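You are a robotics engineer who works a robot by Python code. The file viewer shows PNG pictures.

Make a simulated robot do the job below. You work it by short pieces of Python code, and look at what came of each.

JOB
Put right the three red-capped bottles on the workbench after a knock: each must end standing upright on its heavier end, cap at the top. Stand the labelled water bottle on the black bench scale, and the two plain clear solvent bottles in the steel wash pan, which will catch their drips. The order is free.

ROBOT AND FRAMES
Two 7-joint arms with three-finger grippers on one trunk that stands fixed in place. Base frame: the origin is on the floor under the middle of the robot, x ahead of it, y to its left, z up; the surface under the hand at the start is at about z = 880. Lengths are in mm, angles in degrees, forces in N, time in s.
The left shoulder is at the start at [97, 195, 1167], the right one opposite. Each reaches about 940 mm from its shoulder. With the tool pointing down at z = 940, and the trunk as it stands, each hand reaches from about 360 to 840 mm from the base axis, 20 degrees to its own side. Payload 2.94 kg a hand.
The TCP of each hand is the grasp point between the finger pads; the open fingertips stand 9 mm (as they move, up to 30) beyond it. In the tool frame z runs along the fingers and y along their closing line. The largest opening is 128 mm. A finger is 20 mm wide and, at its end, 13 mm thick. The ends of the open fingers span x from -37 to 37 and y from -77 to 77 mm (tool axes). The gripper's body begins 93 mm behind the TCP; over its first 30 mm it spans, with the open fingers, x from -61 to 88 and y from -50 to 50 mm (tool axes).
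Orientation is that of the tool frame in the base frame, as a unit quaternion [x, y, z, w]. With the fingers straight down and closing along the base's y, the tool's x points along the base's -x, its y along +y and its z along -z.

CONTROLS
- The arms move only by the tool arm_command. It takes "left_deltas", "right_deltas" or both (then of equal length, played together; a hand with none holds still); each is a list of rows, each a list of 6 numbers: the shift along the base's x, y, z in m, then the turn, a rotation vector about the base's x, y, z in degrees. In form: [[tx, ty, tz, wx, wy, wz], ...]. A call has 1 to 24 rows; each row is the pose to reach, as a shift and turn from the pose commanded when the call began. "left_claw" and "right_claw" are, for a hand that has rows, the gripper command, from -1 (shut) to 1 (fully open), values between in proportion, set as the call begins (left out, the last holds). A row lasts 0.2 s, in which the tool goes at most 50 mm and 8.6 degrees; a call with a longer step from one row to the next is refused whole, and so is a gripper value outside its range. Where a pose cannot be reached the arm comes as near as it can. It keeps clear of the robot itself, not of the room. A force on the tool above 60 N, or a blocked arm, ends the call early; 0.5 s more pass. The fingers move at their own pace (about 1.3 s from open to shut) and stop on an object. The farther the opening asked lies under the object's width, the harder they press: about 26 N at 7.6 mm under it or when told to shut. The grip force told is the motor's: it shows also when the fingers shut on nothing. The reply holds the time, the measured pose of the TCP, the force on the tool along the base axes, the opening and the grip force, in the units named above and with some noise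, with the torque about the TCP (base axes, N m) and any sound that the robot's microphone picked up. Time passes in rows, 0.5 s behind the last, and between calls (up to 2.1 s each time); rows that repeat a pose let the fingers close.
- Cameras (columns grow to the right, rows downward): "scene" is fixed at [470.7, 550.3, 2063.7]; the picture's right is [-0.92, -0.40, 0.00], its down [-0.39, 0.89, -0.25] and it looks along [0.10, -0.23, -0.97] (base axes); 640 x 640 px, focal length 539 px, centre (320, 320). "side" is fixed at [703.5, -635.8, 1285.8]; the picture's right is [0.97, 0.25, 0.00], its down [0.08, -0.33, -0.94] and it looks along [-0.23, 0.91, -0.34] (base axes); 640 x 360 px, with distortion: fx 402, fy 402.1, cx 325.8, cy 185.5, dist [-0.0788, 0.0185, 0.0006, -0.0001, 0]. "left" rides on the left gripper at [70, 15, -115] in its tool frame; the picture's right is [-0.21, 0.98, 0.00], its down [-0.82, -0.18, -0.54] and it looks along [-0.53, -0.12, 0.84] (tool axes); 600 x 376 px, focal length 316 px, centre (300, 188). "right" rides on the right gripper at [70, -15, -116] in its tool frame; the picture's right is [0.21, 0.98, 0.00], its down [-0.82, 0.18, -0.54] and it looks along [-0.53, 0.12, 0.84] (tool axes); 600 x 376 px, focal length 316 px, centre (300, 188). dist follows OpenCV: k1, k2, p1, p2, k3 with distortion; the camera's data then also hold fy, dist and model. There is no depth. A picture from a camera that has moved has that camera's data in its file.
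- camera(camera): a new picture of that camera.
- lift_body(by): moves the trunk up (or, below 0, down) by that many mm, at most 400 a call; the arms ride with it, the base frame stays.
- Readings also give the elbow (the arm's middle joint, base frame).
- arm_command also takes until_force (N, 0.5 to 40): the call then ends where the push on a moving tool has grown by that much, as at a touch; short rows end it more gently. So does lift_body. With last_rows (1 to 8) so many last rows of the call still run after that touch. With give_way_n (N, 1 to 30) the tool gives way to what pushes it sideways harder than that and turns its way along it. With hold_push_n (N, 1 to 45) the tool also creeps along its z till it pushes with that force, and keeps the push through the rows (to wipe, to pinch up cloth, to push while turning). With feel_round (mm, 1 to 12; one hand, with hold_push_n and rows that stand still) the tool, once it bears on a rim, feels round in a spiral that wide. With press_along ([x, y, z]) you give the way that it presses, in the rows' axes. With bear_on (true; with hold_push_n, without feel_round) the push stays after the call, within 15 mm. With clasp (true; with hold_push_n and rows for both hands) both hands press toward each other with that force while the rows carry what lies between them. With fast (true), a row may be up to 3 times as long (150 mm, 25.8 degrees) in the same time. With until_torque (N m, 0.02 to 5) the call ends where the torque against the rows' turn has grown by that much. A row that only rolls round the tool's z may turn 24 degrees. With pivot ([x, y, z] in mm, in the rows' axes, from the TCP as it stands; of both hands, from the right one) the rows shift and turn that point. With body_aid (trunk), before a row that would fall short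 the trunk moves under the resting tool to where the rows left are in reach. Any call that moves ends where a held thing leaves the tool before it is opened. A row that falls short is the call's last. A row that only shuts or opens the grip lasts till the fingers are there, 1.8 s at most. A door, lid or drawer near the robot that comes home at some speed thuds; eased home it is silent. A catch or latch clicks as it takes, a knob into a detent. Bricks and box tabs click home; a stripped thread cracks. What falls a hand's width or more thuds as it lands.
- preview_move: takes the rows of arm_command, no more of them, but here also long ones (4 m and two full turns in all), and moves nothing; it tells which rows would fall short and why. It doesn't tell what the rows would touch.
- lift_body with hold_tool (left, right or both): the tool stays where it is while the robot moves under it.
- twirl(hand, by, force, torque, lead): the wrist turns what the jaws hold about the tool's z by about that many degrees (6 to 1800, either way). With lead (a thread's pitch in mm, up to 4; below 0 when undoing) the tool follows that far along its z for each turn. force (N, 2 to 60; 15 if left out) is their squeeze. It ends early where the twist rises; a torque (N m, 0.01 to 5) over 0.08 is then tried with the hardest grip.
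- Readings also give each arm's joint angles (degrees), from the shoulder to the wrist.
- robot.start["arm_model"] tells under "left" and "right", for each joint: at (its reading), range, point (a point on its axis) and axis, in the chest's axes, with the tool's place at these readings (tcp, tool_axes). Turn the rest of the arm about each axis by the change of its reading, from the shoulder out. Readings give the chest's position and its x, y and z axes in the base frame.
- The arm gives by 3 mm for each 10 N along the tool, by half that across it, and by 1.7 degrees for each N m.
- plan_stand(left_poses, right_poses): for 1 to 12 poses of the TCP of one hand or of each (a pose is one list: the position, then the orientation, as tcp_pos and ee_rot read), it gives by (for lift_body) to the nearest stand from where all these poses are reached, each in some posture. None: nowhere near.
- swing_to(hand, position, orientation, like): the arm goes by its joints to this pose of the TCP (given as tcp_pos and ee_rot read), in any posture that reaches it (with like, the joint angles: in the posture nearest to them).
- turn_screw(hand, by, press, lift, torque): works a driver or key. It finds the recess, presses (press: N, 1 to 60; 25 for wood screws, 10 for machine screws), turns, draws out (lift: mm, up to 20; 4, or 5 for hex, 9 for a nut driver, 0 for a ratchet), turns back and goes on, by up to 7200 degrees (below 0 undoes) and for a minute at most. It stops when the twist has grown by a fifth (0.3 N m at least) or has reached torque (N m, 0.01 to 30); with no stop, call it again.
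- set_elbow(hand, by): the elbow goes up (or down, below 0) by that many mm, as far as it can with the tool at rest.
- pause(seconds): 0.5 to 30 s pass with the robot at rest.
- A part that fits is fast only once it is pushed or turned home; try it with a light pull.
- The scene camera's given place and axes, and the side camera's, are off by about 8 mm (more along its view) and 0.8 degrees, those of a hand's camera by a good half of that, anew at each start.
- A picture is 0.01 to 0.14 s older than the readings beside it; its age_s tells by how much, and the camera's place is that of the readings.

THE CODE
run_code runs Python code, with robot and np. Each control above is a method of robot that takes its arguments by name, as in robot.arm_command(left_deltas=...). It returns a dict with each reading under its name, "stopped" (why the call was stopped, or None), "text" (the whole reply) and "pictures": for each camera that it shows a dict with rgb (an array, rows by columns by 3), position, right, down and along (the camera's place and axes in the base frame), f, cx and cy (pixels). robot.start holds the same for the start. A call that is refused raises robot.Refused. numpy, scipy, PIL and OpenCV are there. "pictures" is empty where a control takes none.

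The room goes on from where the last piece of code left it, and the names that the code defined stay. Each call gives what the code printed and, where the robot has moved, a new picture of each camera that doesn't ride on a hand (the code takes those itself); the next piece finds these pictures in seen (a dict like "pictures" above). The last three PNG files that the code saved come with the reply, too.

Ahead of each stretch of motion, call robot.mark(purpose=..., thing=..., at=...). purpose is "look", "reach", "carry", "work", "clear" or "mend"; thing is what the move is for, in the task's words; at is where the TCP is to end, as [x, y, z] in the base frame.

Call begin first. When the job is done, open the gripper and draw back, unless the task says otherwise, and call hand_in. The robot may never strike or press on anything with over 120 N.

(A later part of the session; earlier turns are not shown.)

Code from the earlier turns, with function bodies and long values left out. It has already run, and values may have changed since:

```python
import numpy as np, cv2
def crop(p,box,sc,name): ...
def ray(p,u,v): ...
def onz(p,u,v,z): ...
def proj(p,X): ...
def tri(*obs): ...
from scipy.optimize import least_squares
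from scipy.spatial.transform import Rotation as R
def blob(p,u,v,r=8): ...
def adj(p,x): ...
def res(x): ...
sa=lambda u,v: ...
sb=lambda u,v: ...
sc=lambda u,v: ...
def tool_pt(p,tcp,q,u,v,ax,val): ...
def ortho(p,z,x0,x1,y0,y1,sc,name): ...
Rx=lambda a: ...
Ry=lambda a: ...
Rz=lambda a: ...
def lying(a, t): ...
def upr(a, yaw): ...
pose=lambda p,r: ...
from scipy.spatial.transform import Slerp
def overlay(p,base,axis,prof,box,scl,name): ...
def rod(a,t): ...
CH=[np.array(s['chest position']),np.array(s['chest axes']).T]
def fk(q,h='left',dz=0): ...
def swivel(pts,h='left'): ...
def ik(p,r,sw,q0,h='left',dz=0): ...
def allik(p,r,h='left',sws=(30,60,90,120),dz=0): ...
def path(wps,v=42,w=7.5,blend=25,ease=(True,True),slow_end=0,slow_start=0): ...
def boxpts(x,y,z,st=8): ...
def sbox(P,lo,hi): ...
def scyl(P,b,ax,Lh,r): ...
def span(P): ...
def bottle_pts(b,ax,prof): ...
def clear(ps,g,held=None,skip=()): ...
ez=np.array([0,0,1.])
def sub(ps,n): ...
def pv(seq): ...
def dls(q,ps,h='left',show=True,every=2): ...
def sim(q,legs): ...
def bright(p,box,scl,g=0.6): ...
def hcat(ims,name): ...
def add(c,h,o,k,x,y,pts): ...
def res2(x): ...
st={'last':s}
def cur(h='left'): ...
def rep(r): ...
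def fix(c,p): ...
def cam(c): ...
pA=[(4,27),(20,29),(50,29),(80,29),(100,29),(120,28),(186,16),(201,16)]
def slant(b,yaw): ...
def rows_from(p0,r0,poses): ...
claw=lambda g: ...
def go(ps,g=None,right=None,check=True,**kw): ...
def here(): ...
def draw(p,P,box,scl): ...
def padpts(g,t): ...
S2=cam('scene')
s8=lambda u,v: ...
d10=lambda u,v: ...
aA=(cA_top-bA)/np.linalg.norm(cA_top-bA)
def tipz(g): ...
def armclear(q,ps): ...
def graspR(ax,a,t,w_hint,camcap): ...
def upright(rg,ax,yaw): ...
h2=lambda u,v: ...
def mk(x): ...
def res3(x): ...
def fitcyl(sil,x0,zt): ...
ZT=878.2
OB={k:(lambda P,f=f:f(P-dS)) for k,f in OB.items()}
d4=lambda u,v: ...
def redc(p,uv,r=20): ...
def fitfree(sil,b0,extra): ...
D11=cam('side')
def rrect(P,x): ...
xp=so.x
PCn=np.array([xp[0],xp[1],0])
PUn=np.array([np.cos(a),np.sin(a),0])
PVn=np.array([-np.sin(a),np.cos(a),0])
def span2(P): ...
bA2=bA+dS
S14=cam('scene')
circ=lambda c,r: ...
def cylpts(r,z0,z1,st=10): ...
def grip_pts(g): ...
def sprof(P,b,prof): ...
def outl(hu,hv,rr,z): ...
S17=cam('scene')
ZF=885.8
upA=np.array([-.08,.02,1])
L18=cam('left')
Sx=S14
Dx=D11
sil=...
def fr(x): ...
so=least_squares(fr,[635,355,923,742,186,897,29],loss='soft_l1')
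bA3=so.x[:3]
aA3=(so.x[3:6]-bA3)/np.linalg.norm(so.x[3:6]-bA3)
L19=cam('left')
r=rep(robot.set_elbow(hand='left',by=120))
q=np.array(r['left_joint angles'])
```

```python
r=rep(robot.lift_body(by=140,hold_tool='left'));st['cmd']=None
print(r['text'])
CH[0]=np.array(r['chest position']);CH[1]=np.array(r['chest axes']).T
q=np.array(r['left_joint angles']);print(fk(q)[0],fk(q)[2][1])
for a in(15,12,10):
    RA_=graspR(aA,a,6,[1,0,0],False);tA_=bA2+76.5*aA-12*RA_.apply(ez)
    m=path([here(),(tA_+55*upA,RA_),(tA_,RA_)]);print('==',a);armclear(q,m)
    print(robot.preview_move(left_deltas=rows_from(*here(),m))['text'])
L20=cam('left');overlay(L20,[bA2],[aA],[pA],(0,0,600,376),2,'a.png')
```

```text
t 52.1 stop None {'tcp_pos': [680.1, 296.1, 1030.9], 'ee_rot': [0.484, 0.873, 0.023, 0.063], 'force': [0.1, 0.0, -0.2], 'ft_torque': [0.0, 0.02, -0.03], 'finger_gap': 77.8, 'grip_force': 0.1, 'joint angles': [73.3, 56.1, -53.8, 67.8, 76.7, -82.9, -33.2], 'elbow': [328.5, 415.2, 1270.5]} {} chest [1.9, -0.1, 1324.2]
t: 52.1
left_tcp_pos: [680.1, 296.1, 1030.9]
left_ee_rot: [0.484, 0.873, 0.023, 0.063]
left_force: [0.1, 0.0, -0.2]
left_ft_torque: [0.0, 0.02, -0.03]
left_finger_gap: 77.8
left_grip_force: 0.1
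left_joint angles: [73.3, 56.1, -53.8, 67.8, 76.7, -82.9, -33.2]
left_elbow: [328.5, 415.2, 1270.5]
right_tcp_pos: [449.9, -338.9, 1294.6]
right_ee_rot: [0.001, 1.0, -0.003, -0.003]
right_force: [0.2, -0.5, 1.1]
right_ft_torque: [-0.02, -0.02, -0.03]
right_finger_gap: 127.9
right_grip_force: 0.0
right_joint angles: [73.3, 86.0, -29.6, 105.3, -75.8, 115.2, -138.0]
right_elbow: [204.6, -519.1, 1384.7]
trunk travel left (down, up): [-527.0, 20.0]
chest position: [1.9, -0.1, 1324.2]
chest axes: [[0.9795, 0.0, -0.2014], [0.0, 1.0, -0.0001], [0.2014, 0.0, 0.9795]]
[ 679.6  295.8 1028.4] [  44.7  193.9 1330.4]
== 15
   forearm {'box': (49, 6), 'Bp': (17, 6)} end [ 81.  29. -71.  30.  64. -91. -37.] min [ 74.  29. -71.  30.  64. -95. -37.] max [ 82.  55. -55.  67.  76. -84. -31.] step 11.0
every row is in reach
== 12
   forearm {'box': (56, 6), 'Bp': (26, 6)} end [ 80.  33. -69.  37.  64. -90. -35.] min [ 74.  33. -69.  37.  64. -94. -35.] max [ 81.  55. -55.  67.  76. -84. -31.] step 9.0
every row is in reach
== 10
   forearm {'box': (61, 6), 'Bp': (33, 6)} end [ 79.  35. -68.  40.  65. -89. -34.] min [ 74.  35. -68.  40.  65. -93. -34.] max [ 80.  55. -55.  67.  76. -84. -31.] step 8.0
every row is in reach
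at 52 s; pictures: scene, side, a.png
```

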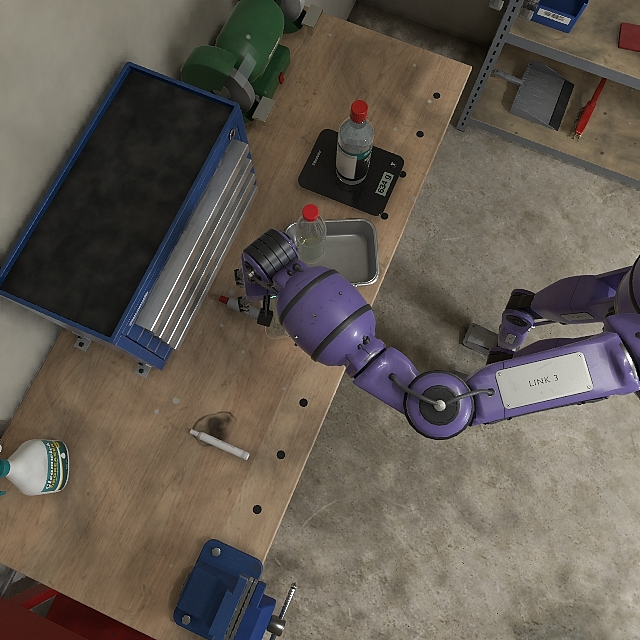

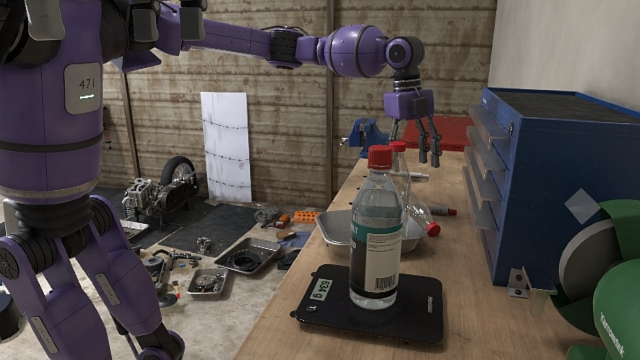

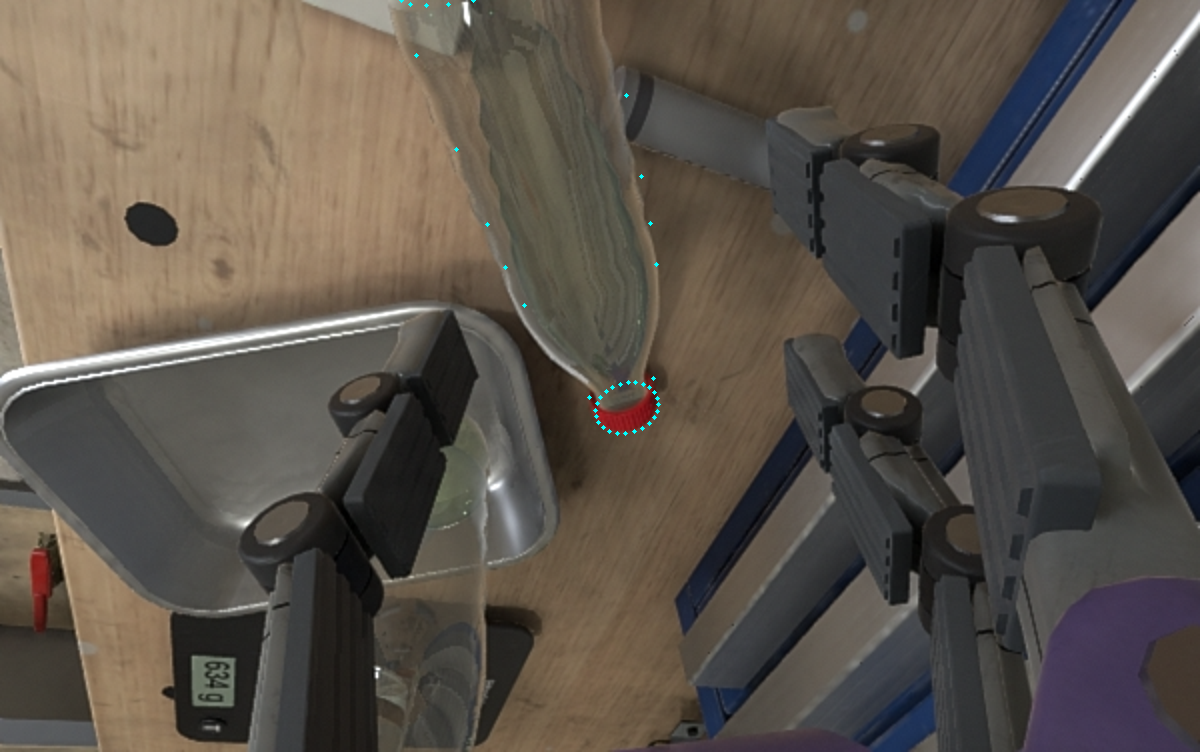

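```python
wA_=np.cross(ez,aA);wA_/=np.linalg.norm(wA_)
def fitlat(sil,b0,c0):
    def f(x):
        b=b0+x[0]*wA_;c=c0+x[1]*wA_;ax=(c-b)/np.linalg.norm(c-b);r=[]
        for p,uv in sil:
            o,d=ray(p,*uv);n=np.cross(d,ax);n/=np.linalg.norm(n);r.append(abs((b-o)@n)-x[2])
        return np.r_[r,.15*(x[0]-x[1])]
    so=least_squares(f,[0,0,29]);print(so.x,so.fun);b=b0+so.x[0]*wA_;c=c0+so.x[1]*wA_;return b,(c-b)/np.linalg.norm(c-b)
bA3,aA3=fitlat(sil[9:],bA2,bA2+201*aA)
OB['A']=lambda P:scyl(P,bA3,aA3,201,29.5)
RA=graspR(aA3,11,5,[1,0,0],False);tA=bA3+77*aA3-12*RA.apply(ez);preA=tA+62*upA
m=path([here(),(preA,RA)],w=6);clear(m,78);clear([(tA+k*upA,RA) for k in(40,20,10,0)],78);clear([(tA,RA)],58);armclear(q,m+[(tA,RA)])
robot.mark(purpose='mend',thing='fallen clear solvent bottle',at=tA.round(1).tolist())
r=go(m)
L21=cam('left');overlay(L21,[bA3],[aA3],[pA],(0,0,600,376),2,'a.png')
```

```text
[-3.8 -1.2 28.7] [-0.  -0.3 -0.2  0.5 -0.5 -0.1  0.4  0.1 -0.4]
7 rows; wrist 572 605 {'hand-pan': (40, 6), 'hand-tube': (58, 6), 'hand-A': (27, 6), 'hand-Bp': (37, 6)}
4 rows; wrist 605 608 {'hand-bench': (15, 3), 'hand-box': (51, 3), 'hand-pan': (5, 3), 'hand-chalk': (43, 3), 'hand-tube': (4, 3), 'hand-A': (9, 1), 'hand-Bp': (25, 3)}
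1 rows; wrist 608 608 {'hand-bench': (12, 0), 'hand-box': (51, 0), 'hand-pan': (7, 0), 'hand-chalk': (37, 0), 'hand-tube': (6, 0), 'hand-A': (0, 0), 'hand-Bp': (25, 0)}
   forearm {'box': (56, 7), 'Bp': (30, 7)} end [ 80.  33. -68.  37.  66. -90. -35.] min [ 74.  33. -68.  37.  66. -97. -35.] max [ 82.  55. -55.  67.  76. -84. -31.] step 11.0
t 53.8 stop None {'tcp_pos': [670.4, 287.0, 989.1], 'ee_rot': [0.459, 0.87, 0.12, -0.137], 'force': [-0.7, 0.1, -0.3], 'ft_torque': [0.03, 0.01, 0.02], 'finger_gap': 77.8, 'grip_force': 0.1, 'joint angles': [81.7, 39.9, -66.4, 47.9, 66.7, -97.0, -31.7], 'elbow': [385.1, 315.1, 1261.2]} {} chest [1.8, -0.3, 1324.2]
   err [ 0.6  0.9 -0.6] [-0.2  0.   0.1]
at 54 s; pictures: scene, side, a.png
```

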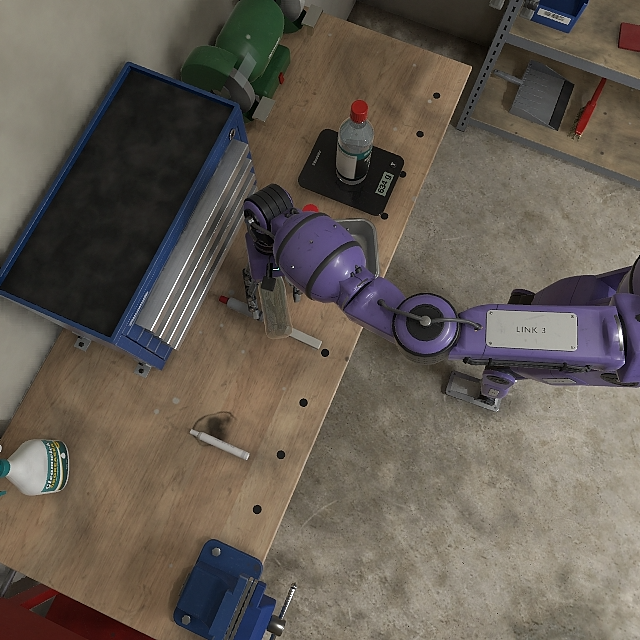

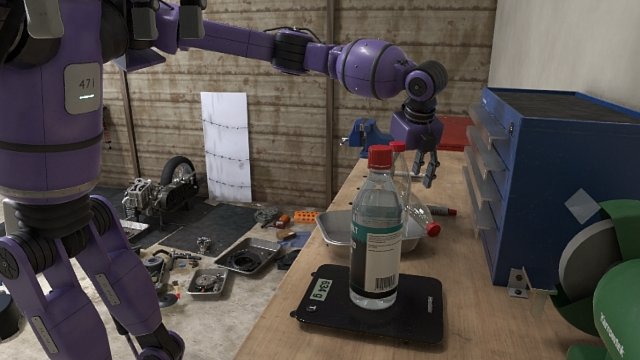

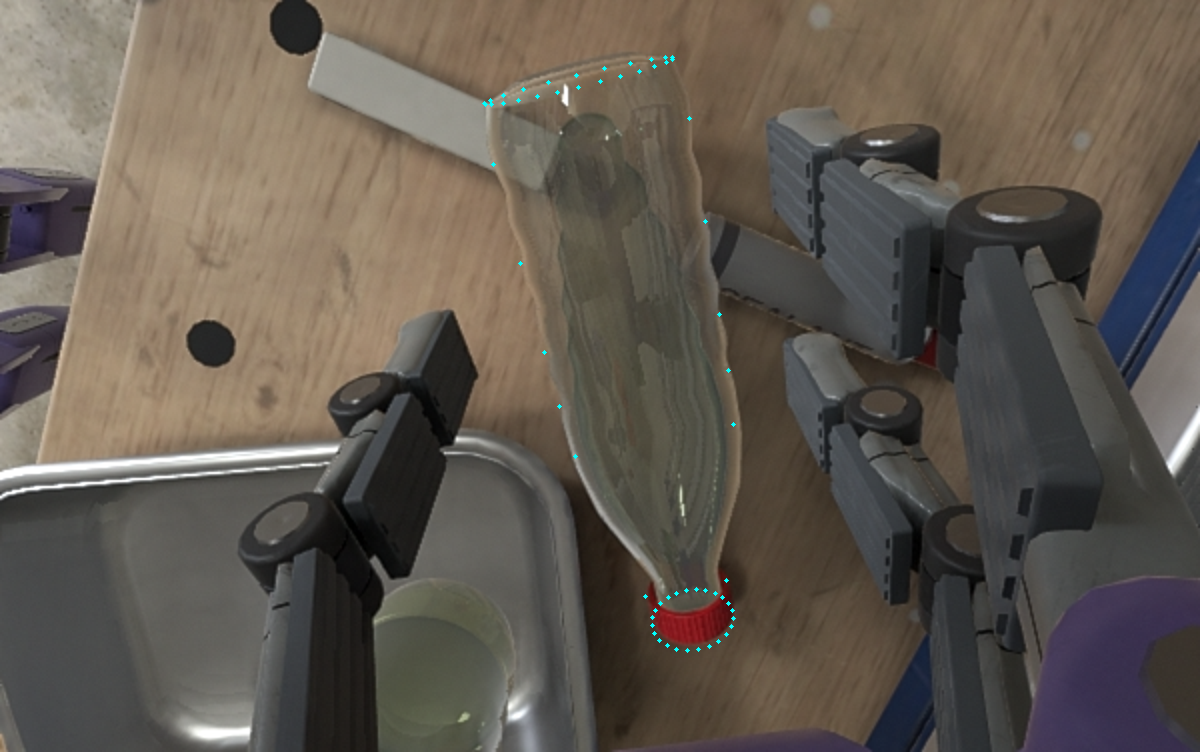

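```python
dr=rrect(np.array([onz(L21,*h2(*uv),922) for uv in[(200,450),(320,441),(470,431),(520,444),(560,485),(578,540)]]),xp);print(dr)
print('holes',onz(L21,*blob(L21,105.5,171.5,18),ZT),onz(L21,*h2(296,26),ZT))
tA=bA3+76*aA3-12*RA.apply(ez)+1.0*wA_
st['cmd']=(cur()[0],RA)
m=path([here(),(tA,RA)],v=12,slow_end=.3);clear(m,78)
assert dr.max()<4
r=go(m,until_force=3.5)
L22=cam('left');overlay(L22,[bA3],[aA3],[pA],(0,0,600,376),2,'a.png')
```

```text
[ 1.2  0.8  0.1 -0.4 -1.6 -0.3]
holes [530.1 219.8 878.2] [530.  339.6 878.2]
8 rows; wrist 605 609 {'hand-bench': (15, 7), 'hand-box': (51, 7), 'hand-pan': (6, 7), 'hand-chalk': (41, 7), 'hand-tube': (3, 7), 'hand-A': (8, 4), 'hand-Bp': (27, 7)}
t 56.7 stop None {'tcp_pos': [673.3, 284.5, 929.6], 'ee_rot': [0.459, 0.87, 0.12, -0.136], 'force': [0.1, -0.3, -1.0], 'ft_torque': [-0.02, -0.01, -0.01], 'finger_gap': 77.8, 'grip_force': 0.0, 'joint angles': [79.1, 33.7, -67.0, 37.6, 64.4, -90.7, -35.0], 'elbow': [382.8, 281.0, 1234.1]} {} chest [1.8, -0.2, 1324.2]
   err [-1.8 -1.7  1.8] [-0.3 -0.1  0.1]
at 57 s; pictures: scene, side, a.png
```

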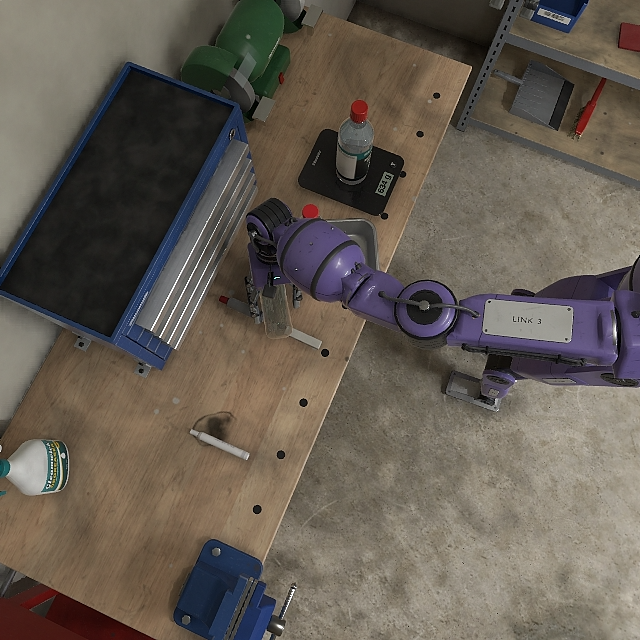

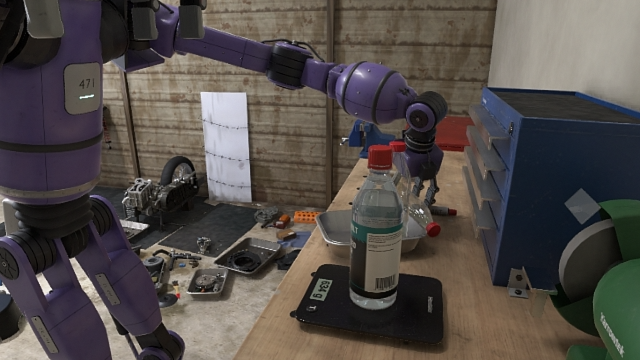

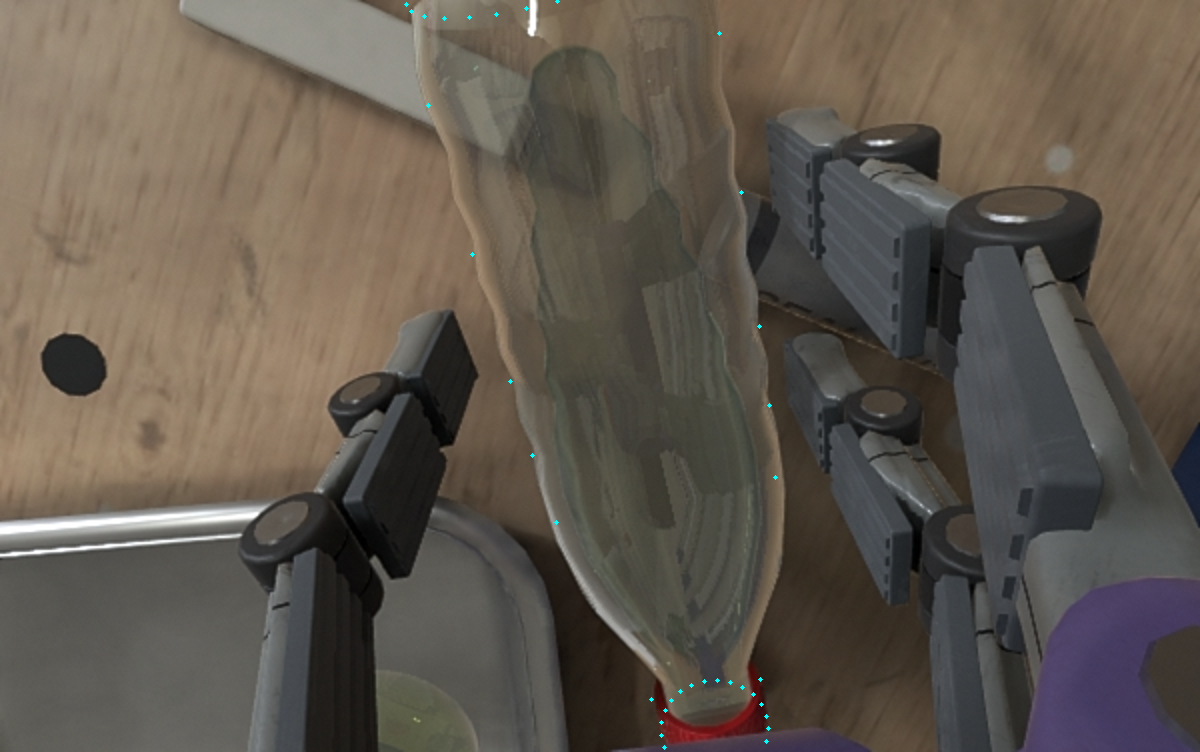

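```python
pc,rc=cur();st['cmd']=(pc,rc)
r=go([(pc+[1.2,1.2,-2.0],rc)]*4,0,check=False)
pgA,rgA=cur();L23=cam('left')
if 52<r['left_finger_gap']<62 and not r['stopped'] and r['left_grip_force']>20:
    offA=rgA.inv().apply(bA3-pgA);cAp=PCn-43*PUn+15*PVn+[0,0,ZF]
    RAp=upright(rgA,aA3,-22);tAp=cAp-RAp.apply(offA)
    robot.mark(purpose='mend',thing='fallen clear solvent bottle to the steel wash pan',at=tAp.round(1).tolist())
    m=path([here(),(pgA+[-3,6,42],rgA)],v=18)
    r=go(m+[m[-1]])
    L24=cam('left');hcat([bright(L23,(150,0,450,376),2,.9),bright(L24,(150,0,450,376),2,.9)],'a.png')
```

```text
t 58.0 stop None {'tcp_pos': [675.6, 288.0, 927.5], 'ee_rot': [0.459, 0.869, 0.123, -0.135], 'force': [-0.1, 0.1, 0.0], 'mean force': [0.11, 0.03, 0.17], 'ft_torque': [-0.01, 0.01, -0.03], 'finger_gap': 57.2, 'grip_force': 25.6, 'joint angles': [79.2, 33.1, -67.0, 36.1, 64.1, -90.0, -35.6], 'elbow': [383.4, 278.2, 1232.1]} {} chest [1.7, -0.2, 1324.2]
   err [ 1.1  2.3 -0.1] [ 0.3 -0.2 -0.1]
t 59.5 stop None {'tcp_pos': [673.2, 294.7, 969.1], 'ee_rot': [0.459, 0.869, 0.125, -0.135], 'force': [-0.7, -0.2, -0.9], 'ft_torque': [0.03, 0.04, 0.01], 'finger_gap': 57.2, 'grip_force': 26.0, 'joint angles': [81.2, 38.7, -67.9, 44.7, 66.7, -94.0, -33.0], 'elbow': [386.5, 307.4, 1252.6]} {} chest [1.9, -0.2, 1324.5]
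   err [ 0.6  0.7 -0.4] [ 0.2 -0.1 -0. ]
at 60 s; pictures: scene, side, a.png
```

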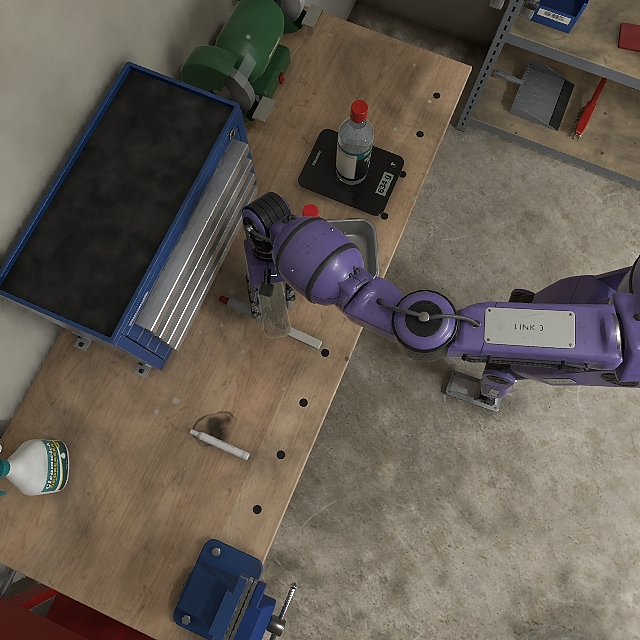

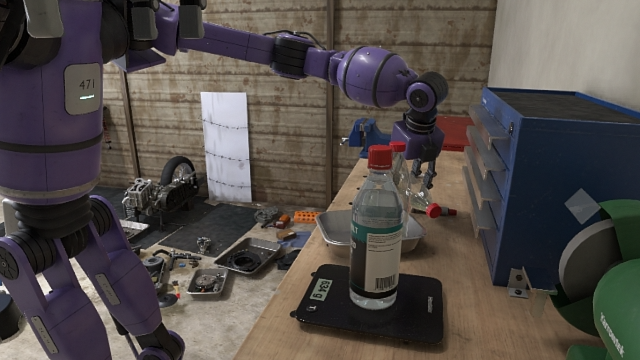

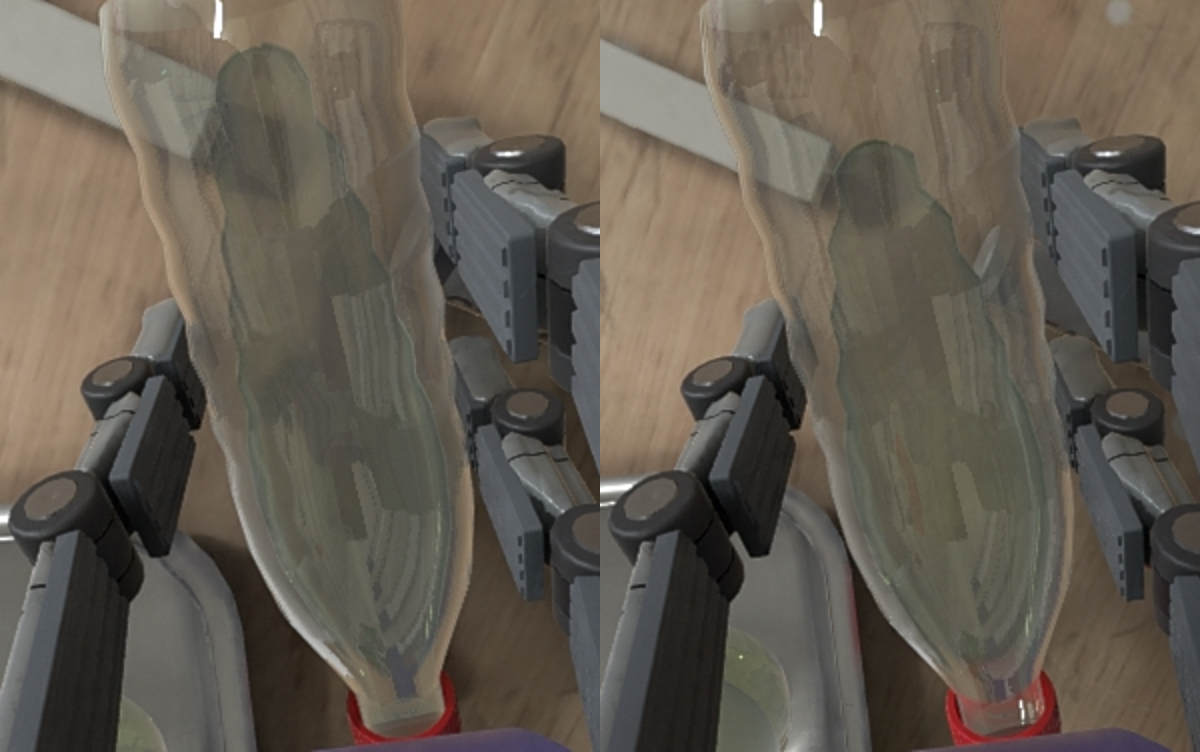

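```python
heldA=rgA.inv().apply(bottle_pts(bA3,aA3,[(0,25),(8,30),(125,30),(150,25),(185,16),(201,16)])-pgA)
OB.pop('A',None)
pc,rc=cur();st['cmd']=(pc,rc);q=np.array(st['last']['left_joint angles'])
for yaw in(-15,-25,-35):
    RAp=upright(rgA,aA3,yaw);tAp=cAp-RAp.apply(offA);sl=Slerp([0,1],R.concatenate([rc,RAp]));print('==',yaw,tAp)
    w=[here(),([655,335,1020],sl(.15)),([590,310,1040],sl(.7)),(tAp+[-8,70,75],sl(.95)),(tAp+[0,0,72],RAp),(tAp+[0,0,16],RAp)]
    m=path(w,v=36,w=7.2,blend=14);clear(m,58,heldA);clear([(tAp,RAp)],58,heldA);e=armclear(q,m+[(tAp,RAp)])
    bk=tAp+Rz(yaw).apply([-85,0,0])+[0,0,45];mo=path([(tAp,RAp),(bk,RAp)]);clear([(tAp,RAp)]+mo,82);armclear(e,mo)
    print(robot.preview_move(left_deltas=rows_from(*here(),sub(m,21)+[(tAp,RAp),(bk,RAp)]))['text'])
```

```text
== -15 [551.3 131.8 963. ]
19 rows; wrist 242 598 {'hand-bench': (50, 18), 'hand-pan': (19, 18), 'hand-chalk': (55, 0), 'hand-tube': (41, 0), 'hand-Bp': (31, 18), 'held-bench': (24, 18), 'held-box': (58, 0), 'held-pan': (23, 0), 'held-chalk': (43, 0), 'held-tube': (37, 0), 'held-Bp': (31, 16)}
1 rows; wrist 279 279 {'hand-bench': (41, 0), 'hand-pan': (4, 0), 'hand-Bp': (31, 0), 'held-bench': (8, 0), 'held-pan': (19, 0), 'held-Bp': (31, 0)}
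   forearm {'Bp': (77, 0)} end [  8.  29. -22. 114. -20. -25.  45.] min [  8.  29. -67.  50. -20. -94. -31.] max [ 80.  82. -19. 126.  72. -25.  45.] step 15.0
6 rows; wrist 187 279 {'hand-bench': (41, 0), 'hand-pan': (1, 0), 'hand-Bp': (35, 0)}
   forearm {} end [ -4.  35. -20. 131. -19. -29.  45.] min [ -4.  30. -22. 116. -19. -29.  45.] max [  6.  35. -20. 131. -19. -26.  45.] step 6.0
every row is in reach
== -25 [552.4 133.5 963. ]
19 rows; wrist 262 599 {'hand-bench': (40, 18), 'hand-pan': (20, 18), 'hand-chalk': (55, 0), 'hand-tube': (41, 0), 'hand-Bp': (24, 18), 'held-bench': (24, 18), 'held-box': (59, 0), 'held-pan': (22, 0), 'held-chalk': (43, 0), 'held-tube': (37, 0), 'held-Bp': (31, 18)}
1 rows; wrist 293 293 {'hand-bench': (29, 0), 'hand-pan': (5, 0), 'hand-Bp': (24, 0), 'held-bench': (8, 0), 'held-pan': (19, 0), 'held-Bp': (31, 0)}
   forearm {'Bp': (78, 0)} end [  8.  34. -20. 112.   9. -16.  22.] min [  8.  34. -67.  49.   9. -94. -31.] max [ 80.  83. -16. 122.  76. -16.  26.] step 15.0
6 rows; wrist 215 293 {'hand-bench': (29, 0), 'hand-pan': (3, 0), 'hand-Bp': (27, 0)}
   forearm {} end [ -4.  41. -14. 127.  10. -18.  24.] min [ -4.  35. -20. 113.   9. -18.  22.] max [  7.  41. -14. 127.  10. -16.  24.] step 5.0
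every row is in reach
== -35 [553.7 134.9 963. ]
19 rows; wrist 291 599 {'hand-bench': (33, 18), 'hand-pan': (21, 18), 'hand-chalk': (55, 0), 'hand-tube': (41, 0), 'hand-Bp': (17, 18), 'held-bench': (24, 18), 'held-box': (59, 0), 'held-pan': (22, 0), 'held-chalk': (43, 0), 'held-tube': (37, 0), 'held-Bp': (31, 18)}
1 rows; wrist 318 318 {'hand-bench': (18, 0), 'hand-pan': (7, 0), 'hand-Bp': (17, 0), 'held-bench': (8, 0), 'held-pan': (19, 0), 'held-Bp': (31, 0)}
   forearm {'Bp': (78, 0)} end [ 13.  45. -26. 108.  43.  -7.  -3.] min [ 12.  42. -67.  49.  42. -94. -32.] max [ 80.  82. -18. 117.  89.  -7.   2.] step 14.0
6 rows; wrist 258 318 {'hand-bench': (18, 0), 'hand-pan': (4, 0), 'hand-Bp': (18, 0)}
   forearm {} end [ -0.  55. -18. 121.  45.  -6.  -0.] min [ -0.  46. -25. 109.  43.  -8.  -3.] max [ 12.  55. -18. 121.  45.  -6.  -0.] step 4.0
every row is in reach
at 60 s; pictures: scene, side
```

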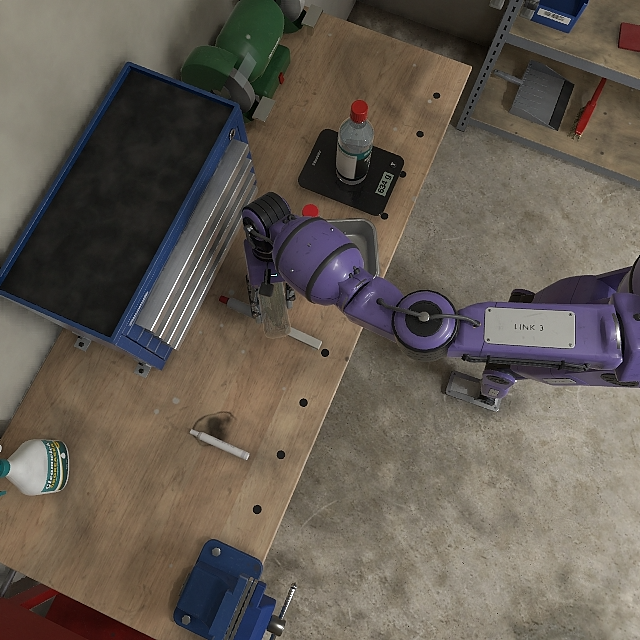

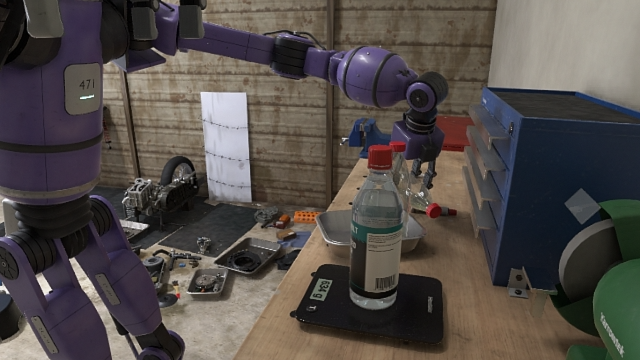

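```python
best=None;Gp=[grip_pts(58),grip_pts(80)]
for yaw in(-20,-25,-30):
    for u in(-44,-41):
        for v in(-2,2,6,10):
            c=PCn+u*PUn+v*PVn+[0,0,ZF];R_=upright(rgA,aA3,yaw);t_=c-R_.apply(offA)
            d1=min(OB['pan'](R_.apply(G)+t_).min() for G in Gp);d2=min(OB['Bp'](R_.apply(G)+t_).min() for G in Gp)
            sc_=min(d1,d2-4)
            if best is None or sc_>best[0]:best=(sc_,yaw,u,v,d1,d2,c,R_,t_)
print(best[:6]);yaw=best[1];cAp,RAp,tAp=best[6:]
sl=Slerp([0,1],R.concatenate([rc,RAp]))
w=[here(),([655,335,1020],sl(.15)),([595,300,1040],sl(.7)),(tAp+[-12,75,75],sl(.95)),(tAp+[0,0,72],RAp),(tAp+[0,0,16],RAp)]
m=path(w,v=33,w=6.6,blend=14);clear(m,58,heldA);armclear(q,m)
robot.mark(purpose='carry',thing='clear solvent bottle to the steel wash pan',at=tAp.round(1).tolist())
r=go(m)
L25=cam('left');D25=cam('side');S25=cam('scene');pc,rc=cur()
b=pc+rc.apply(offA);ax=(rc*rgA.inv()).apply(aA3);print(b,ax.round(3).tolist())
overlay(S25,[b],[ax],[pA],(280,180,420,320),6,'a.png');overlay(D25,[b],[ax],[pA],(270,120,430,270),6,'b.png')
hcat([bright(L24,(150,0,450,376),2,.9),bright(L25,(150,0,450,376),2,.9)],'c.png')
```

```text
(np.float64(8.327838972675547), -25, -44, -2, np.float64(8.327838972675547), np.float64(13.396162937391182))
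21 rows; wrist 265 599 {'hand-bench': (37, 20), 'hand-pan': (24, 20), 'hand-chalk': (55, 0), 'hand-tube': (40, 0), 'hand-Bp': (13, 20), 'held-bench': (24, 20), 'held-box': (58, 0), 'held-pan': (22, 0), 'held-chalk': (43, 0), 'held-tube': (36, 0), 'held-Bp': (26, 17)}
   forearm {'Bp': (76, 0)} end [ 10.  33. -21. 113.   7. -20.  24.] min [ 10.  33. -67.  49.   7. -94. -31.] max [ 80.  81. -17. 122.  75. -20.  27.] step 13.0
t 64.1 stop None {'tcp_pos': [559.9, 118.6, 979.6], 'ee_rot': [0.166, 0.752, -0.137, 0.623], 'force': [-0.4, -0.9, -0.5], 'ft_torque': [0.0, -0.01, -0.01], 'finger_gap': 57.2, 'grip_force': 25.2, 'joint angles': [10.7, 33.4, -21.1, 113.1, 6.6, -19.5, 23.9], 'elbow': [56.0, 386.3, 1008.7]} {} chest [1.6, -0.3, 1324.9]
   err [0.9 0.8 0.6] [ 0.1 -0.1  0.1]
[569.1 111.8 902.4] [-0.002, -0.001, 1.0]
at 64 s; pictures: scene, side, a.png, b.png, c.png
```

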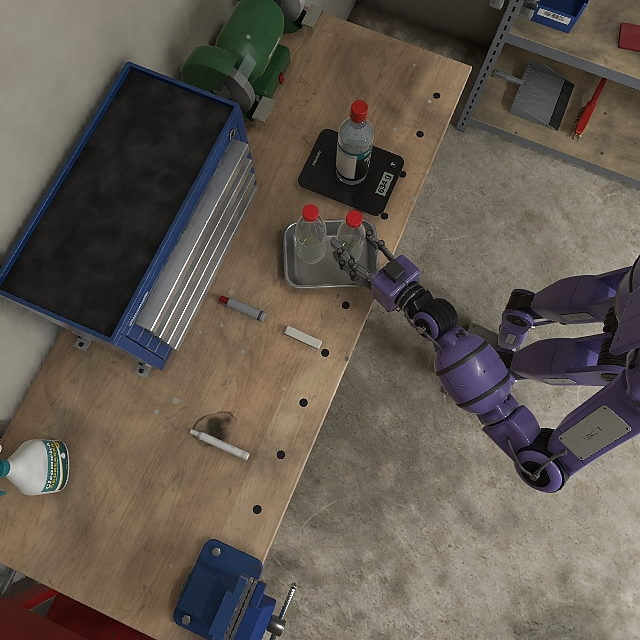

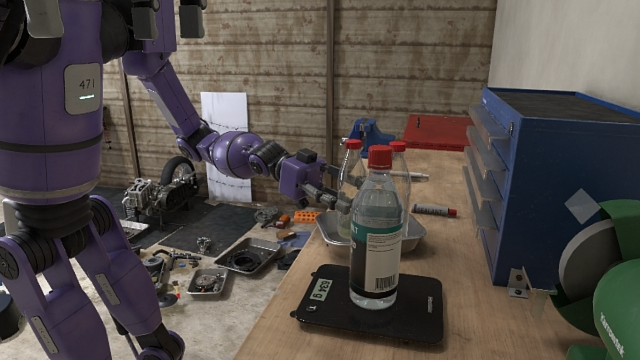

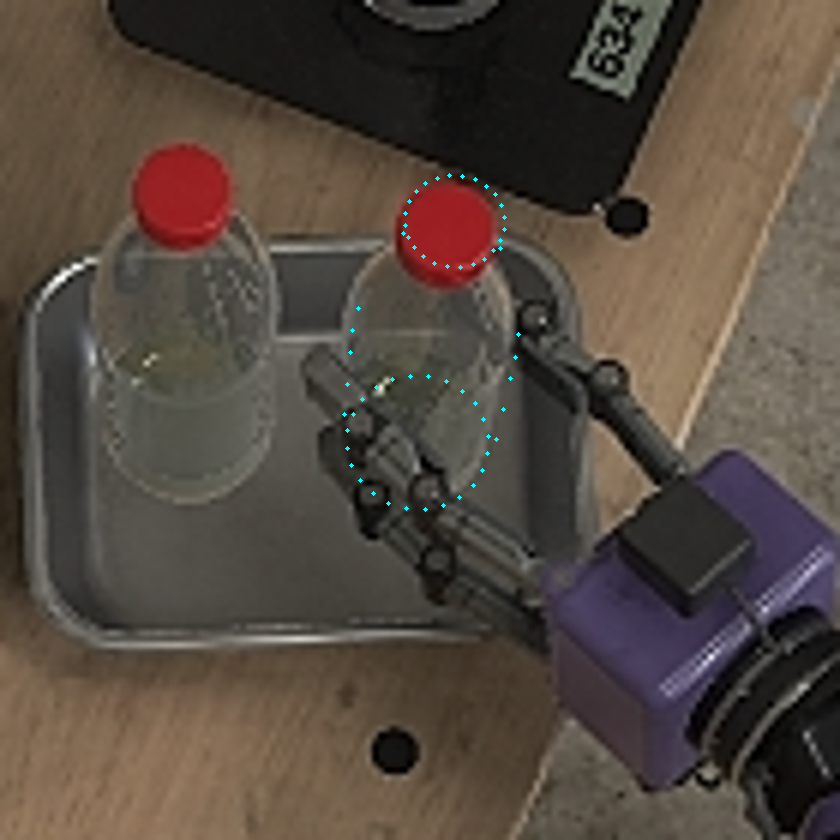

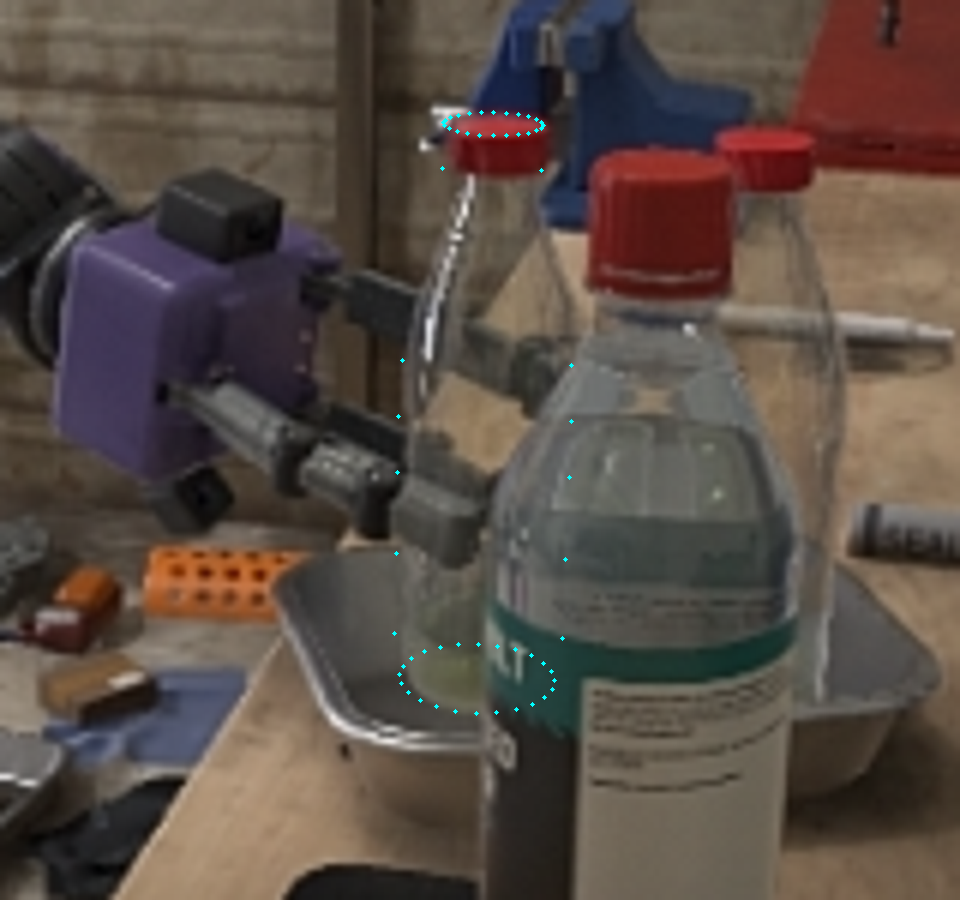

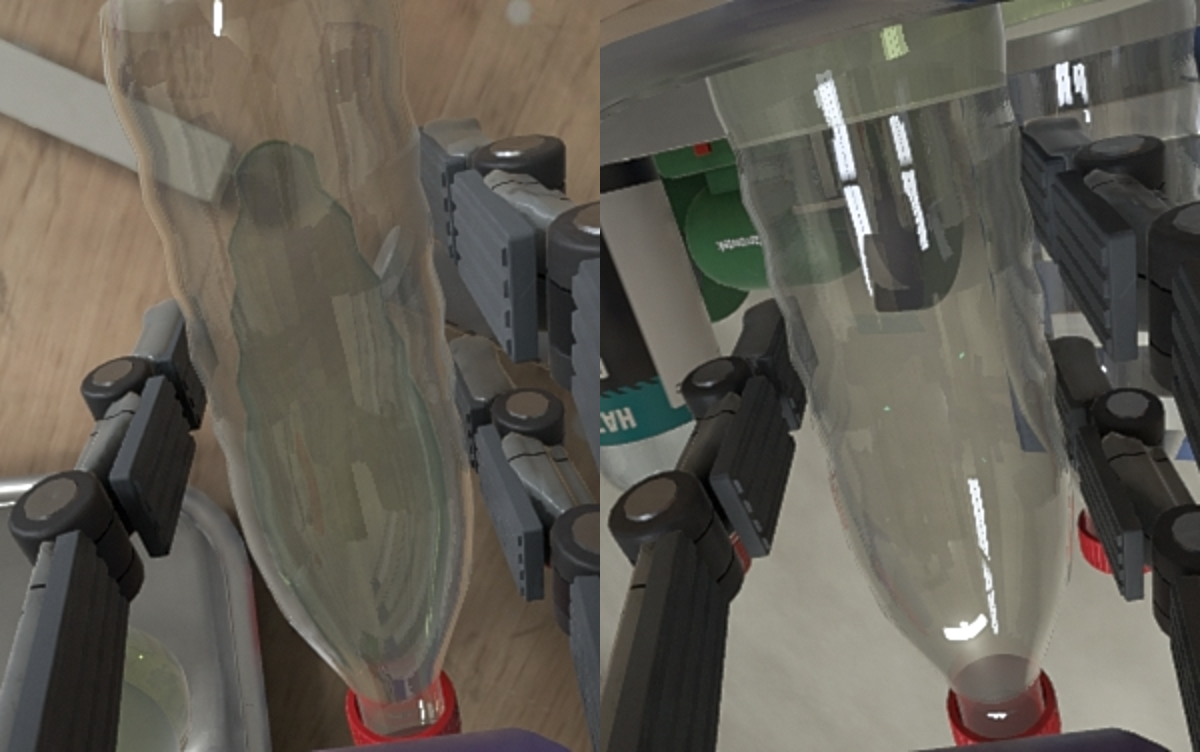

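```python
pc,rc=cur();st['cmd']=(pc,rc)
dz=[3.5,7.5,10.5,12.3]+list(np.arange(13.5,23,1.1))
r=go([(pc-[0,0,d],rc) for d in dz],until_force=2.5)
pc,rc=cur();b=pc+rc.apply(offA);print(b);clear([(pc,rc)],58);clear([(pc,rc)],80)
D26=cam('side');S26=cam('scene');L26=cam('left')
hcat([bright(D26,(270,120,430,270),5,.8),bright(S26,(280,180,420,320),5,.8)],'a.png');bright(L26,(0,0,600,376),2,.8).save('b.png')
```

```text
t 67.0 stop stopped in row 12 (left hand): the force on the tool changed by as much as was asked; the commanded pose now lies on the row's line, as far along as the tool got {'tcp_pos': [557.2, 117.7, 962.1], 'ee_rot': [0.167, 0.752, -0.138, 0.623], 'force': [-0.7, -0.4, 1.5], 'ft_torque': [0.0, 0.03, 0.02], 'finger_gap': 57.2, 'grip_force': 25.6, 'joint angles': [10.1, 32.3, -21.5, 110.6, 5.7, -17.0, 23.3], 'elbow': [50.9, 378.5, 1005.2]} {} chest [1.5, -0.2, 1324.8]
   err [-2.7 -0.9  4.8] [-0.   0.  -0.2]
[566.3 110.9 884.9]
1 rows; wrist 296 296 {'hand-bench': (24, 0), 'hand-pan': (7, 0), 'hand-Bp': (15, 0)}
1 rows; wrist 296 296 {'hand-bench': (24, 0), 'hand-pan': (8, 0), 'hand-Bp': (16, 0)}
at 67 s; pictures: scene, side, a.png, b.png
```

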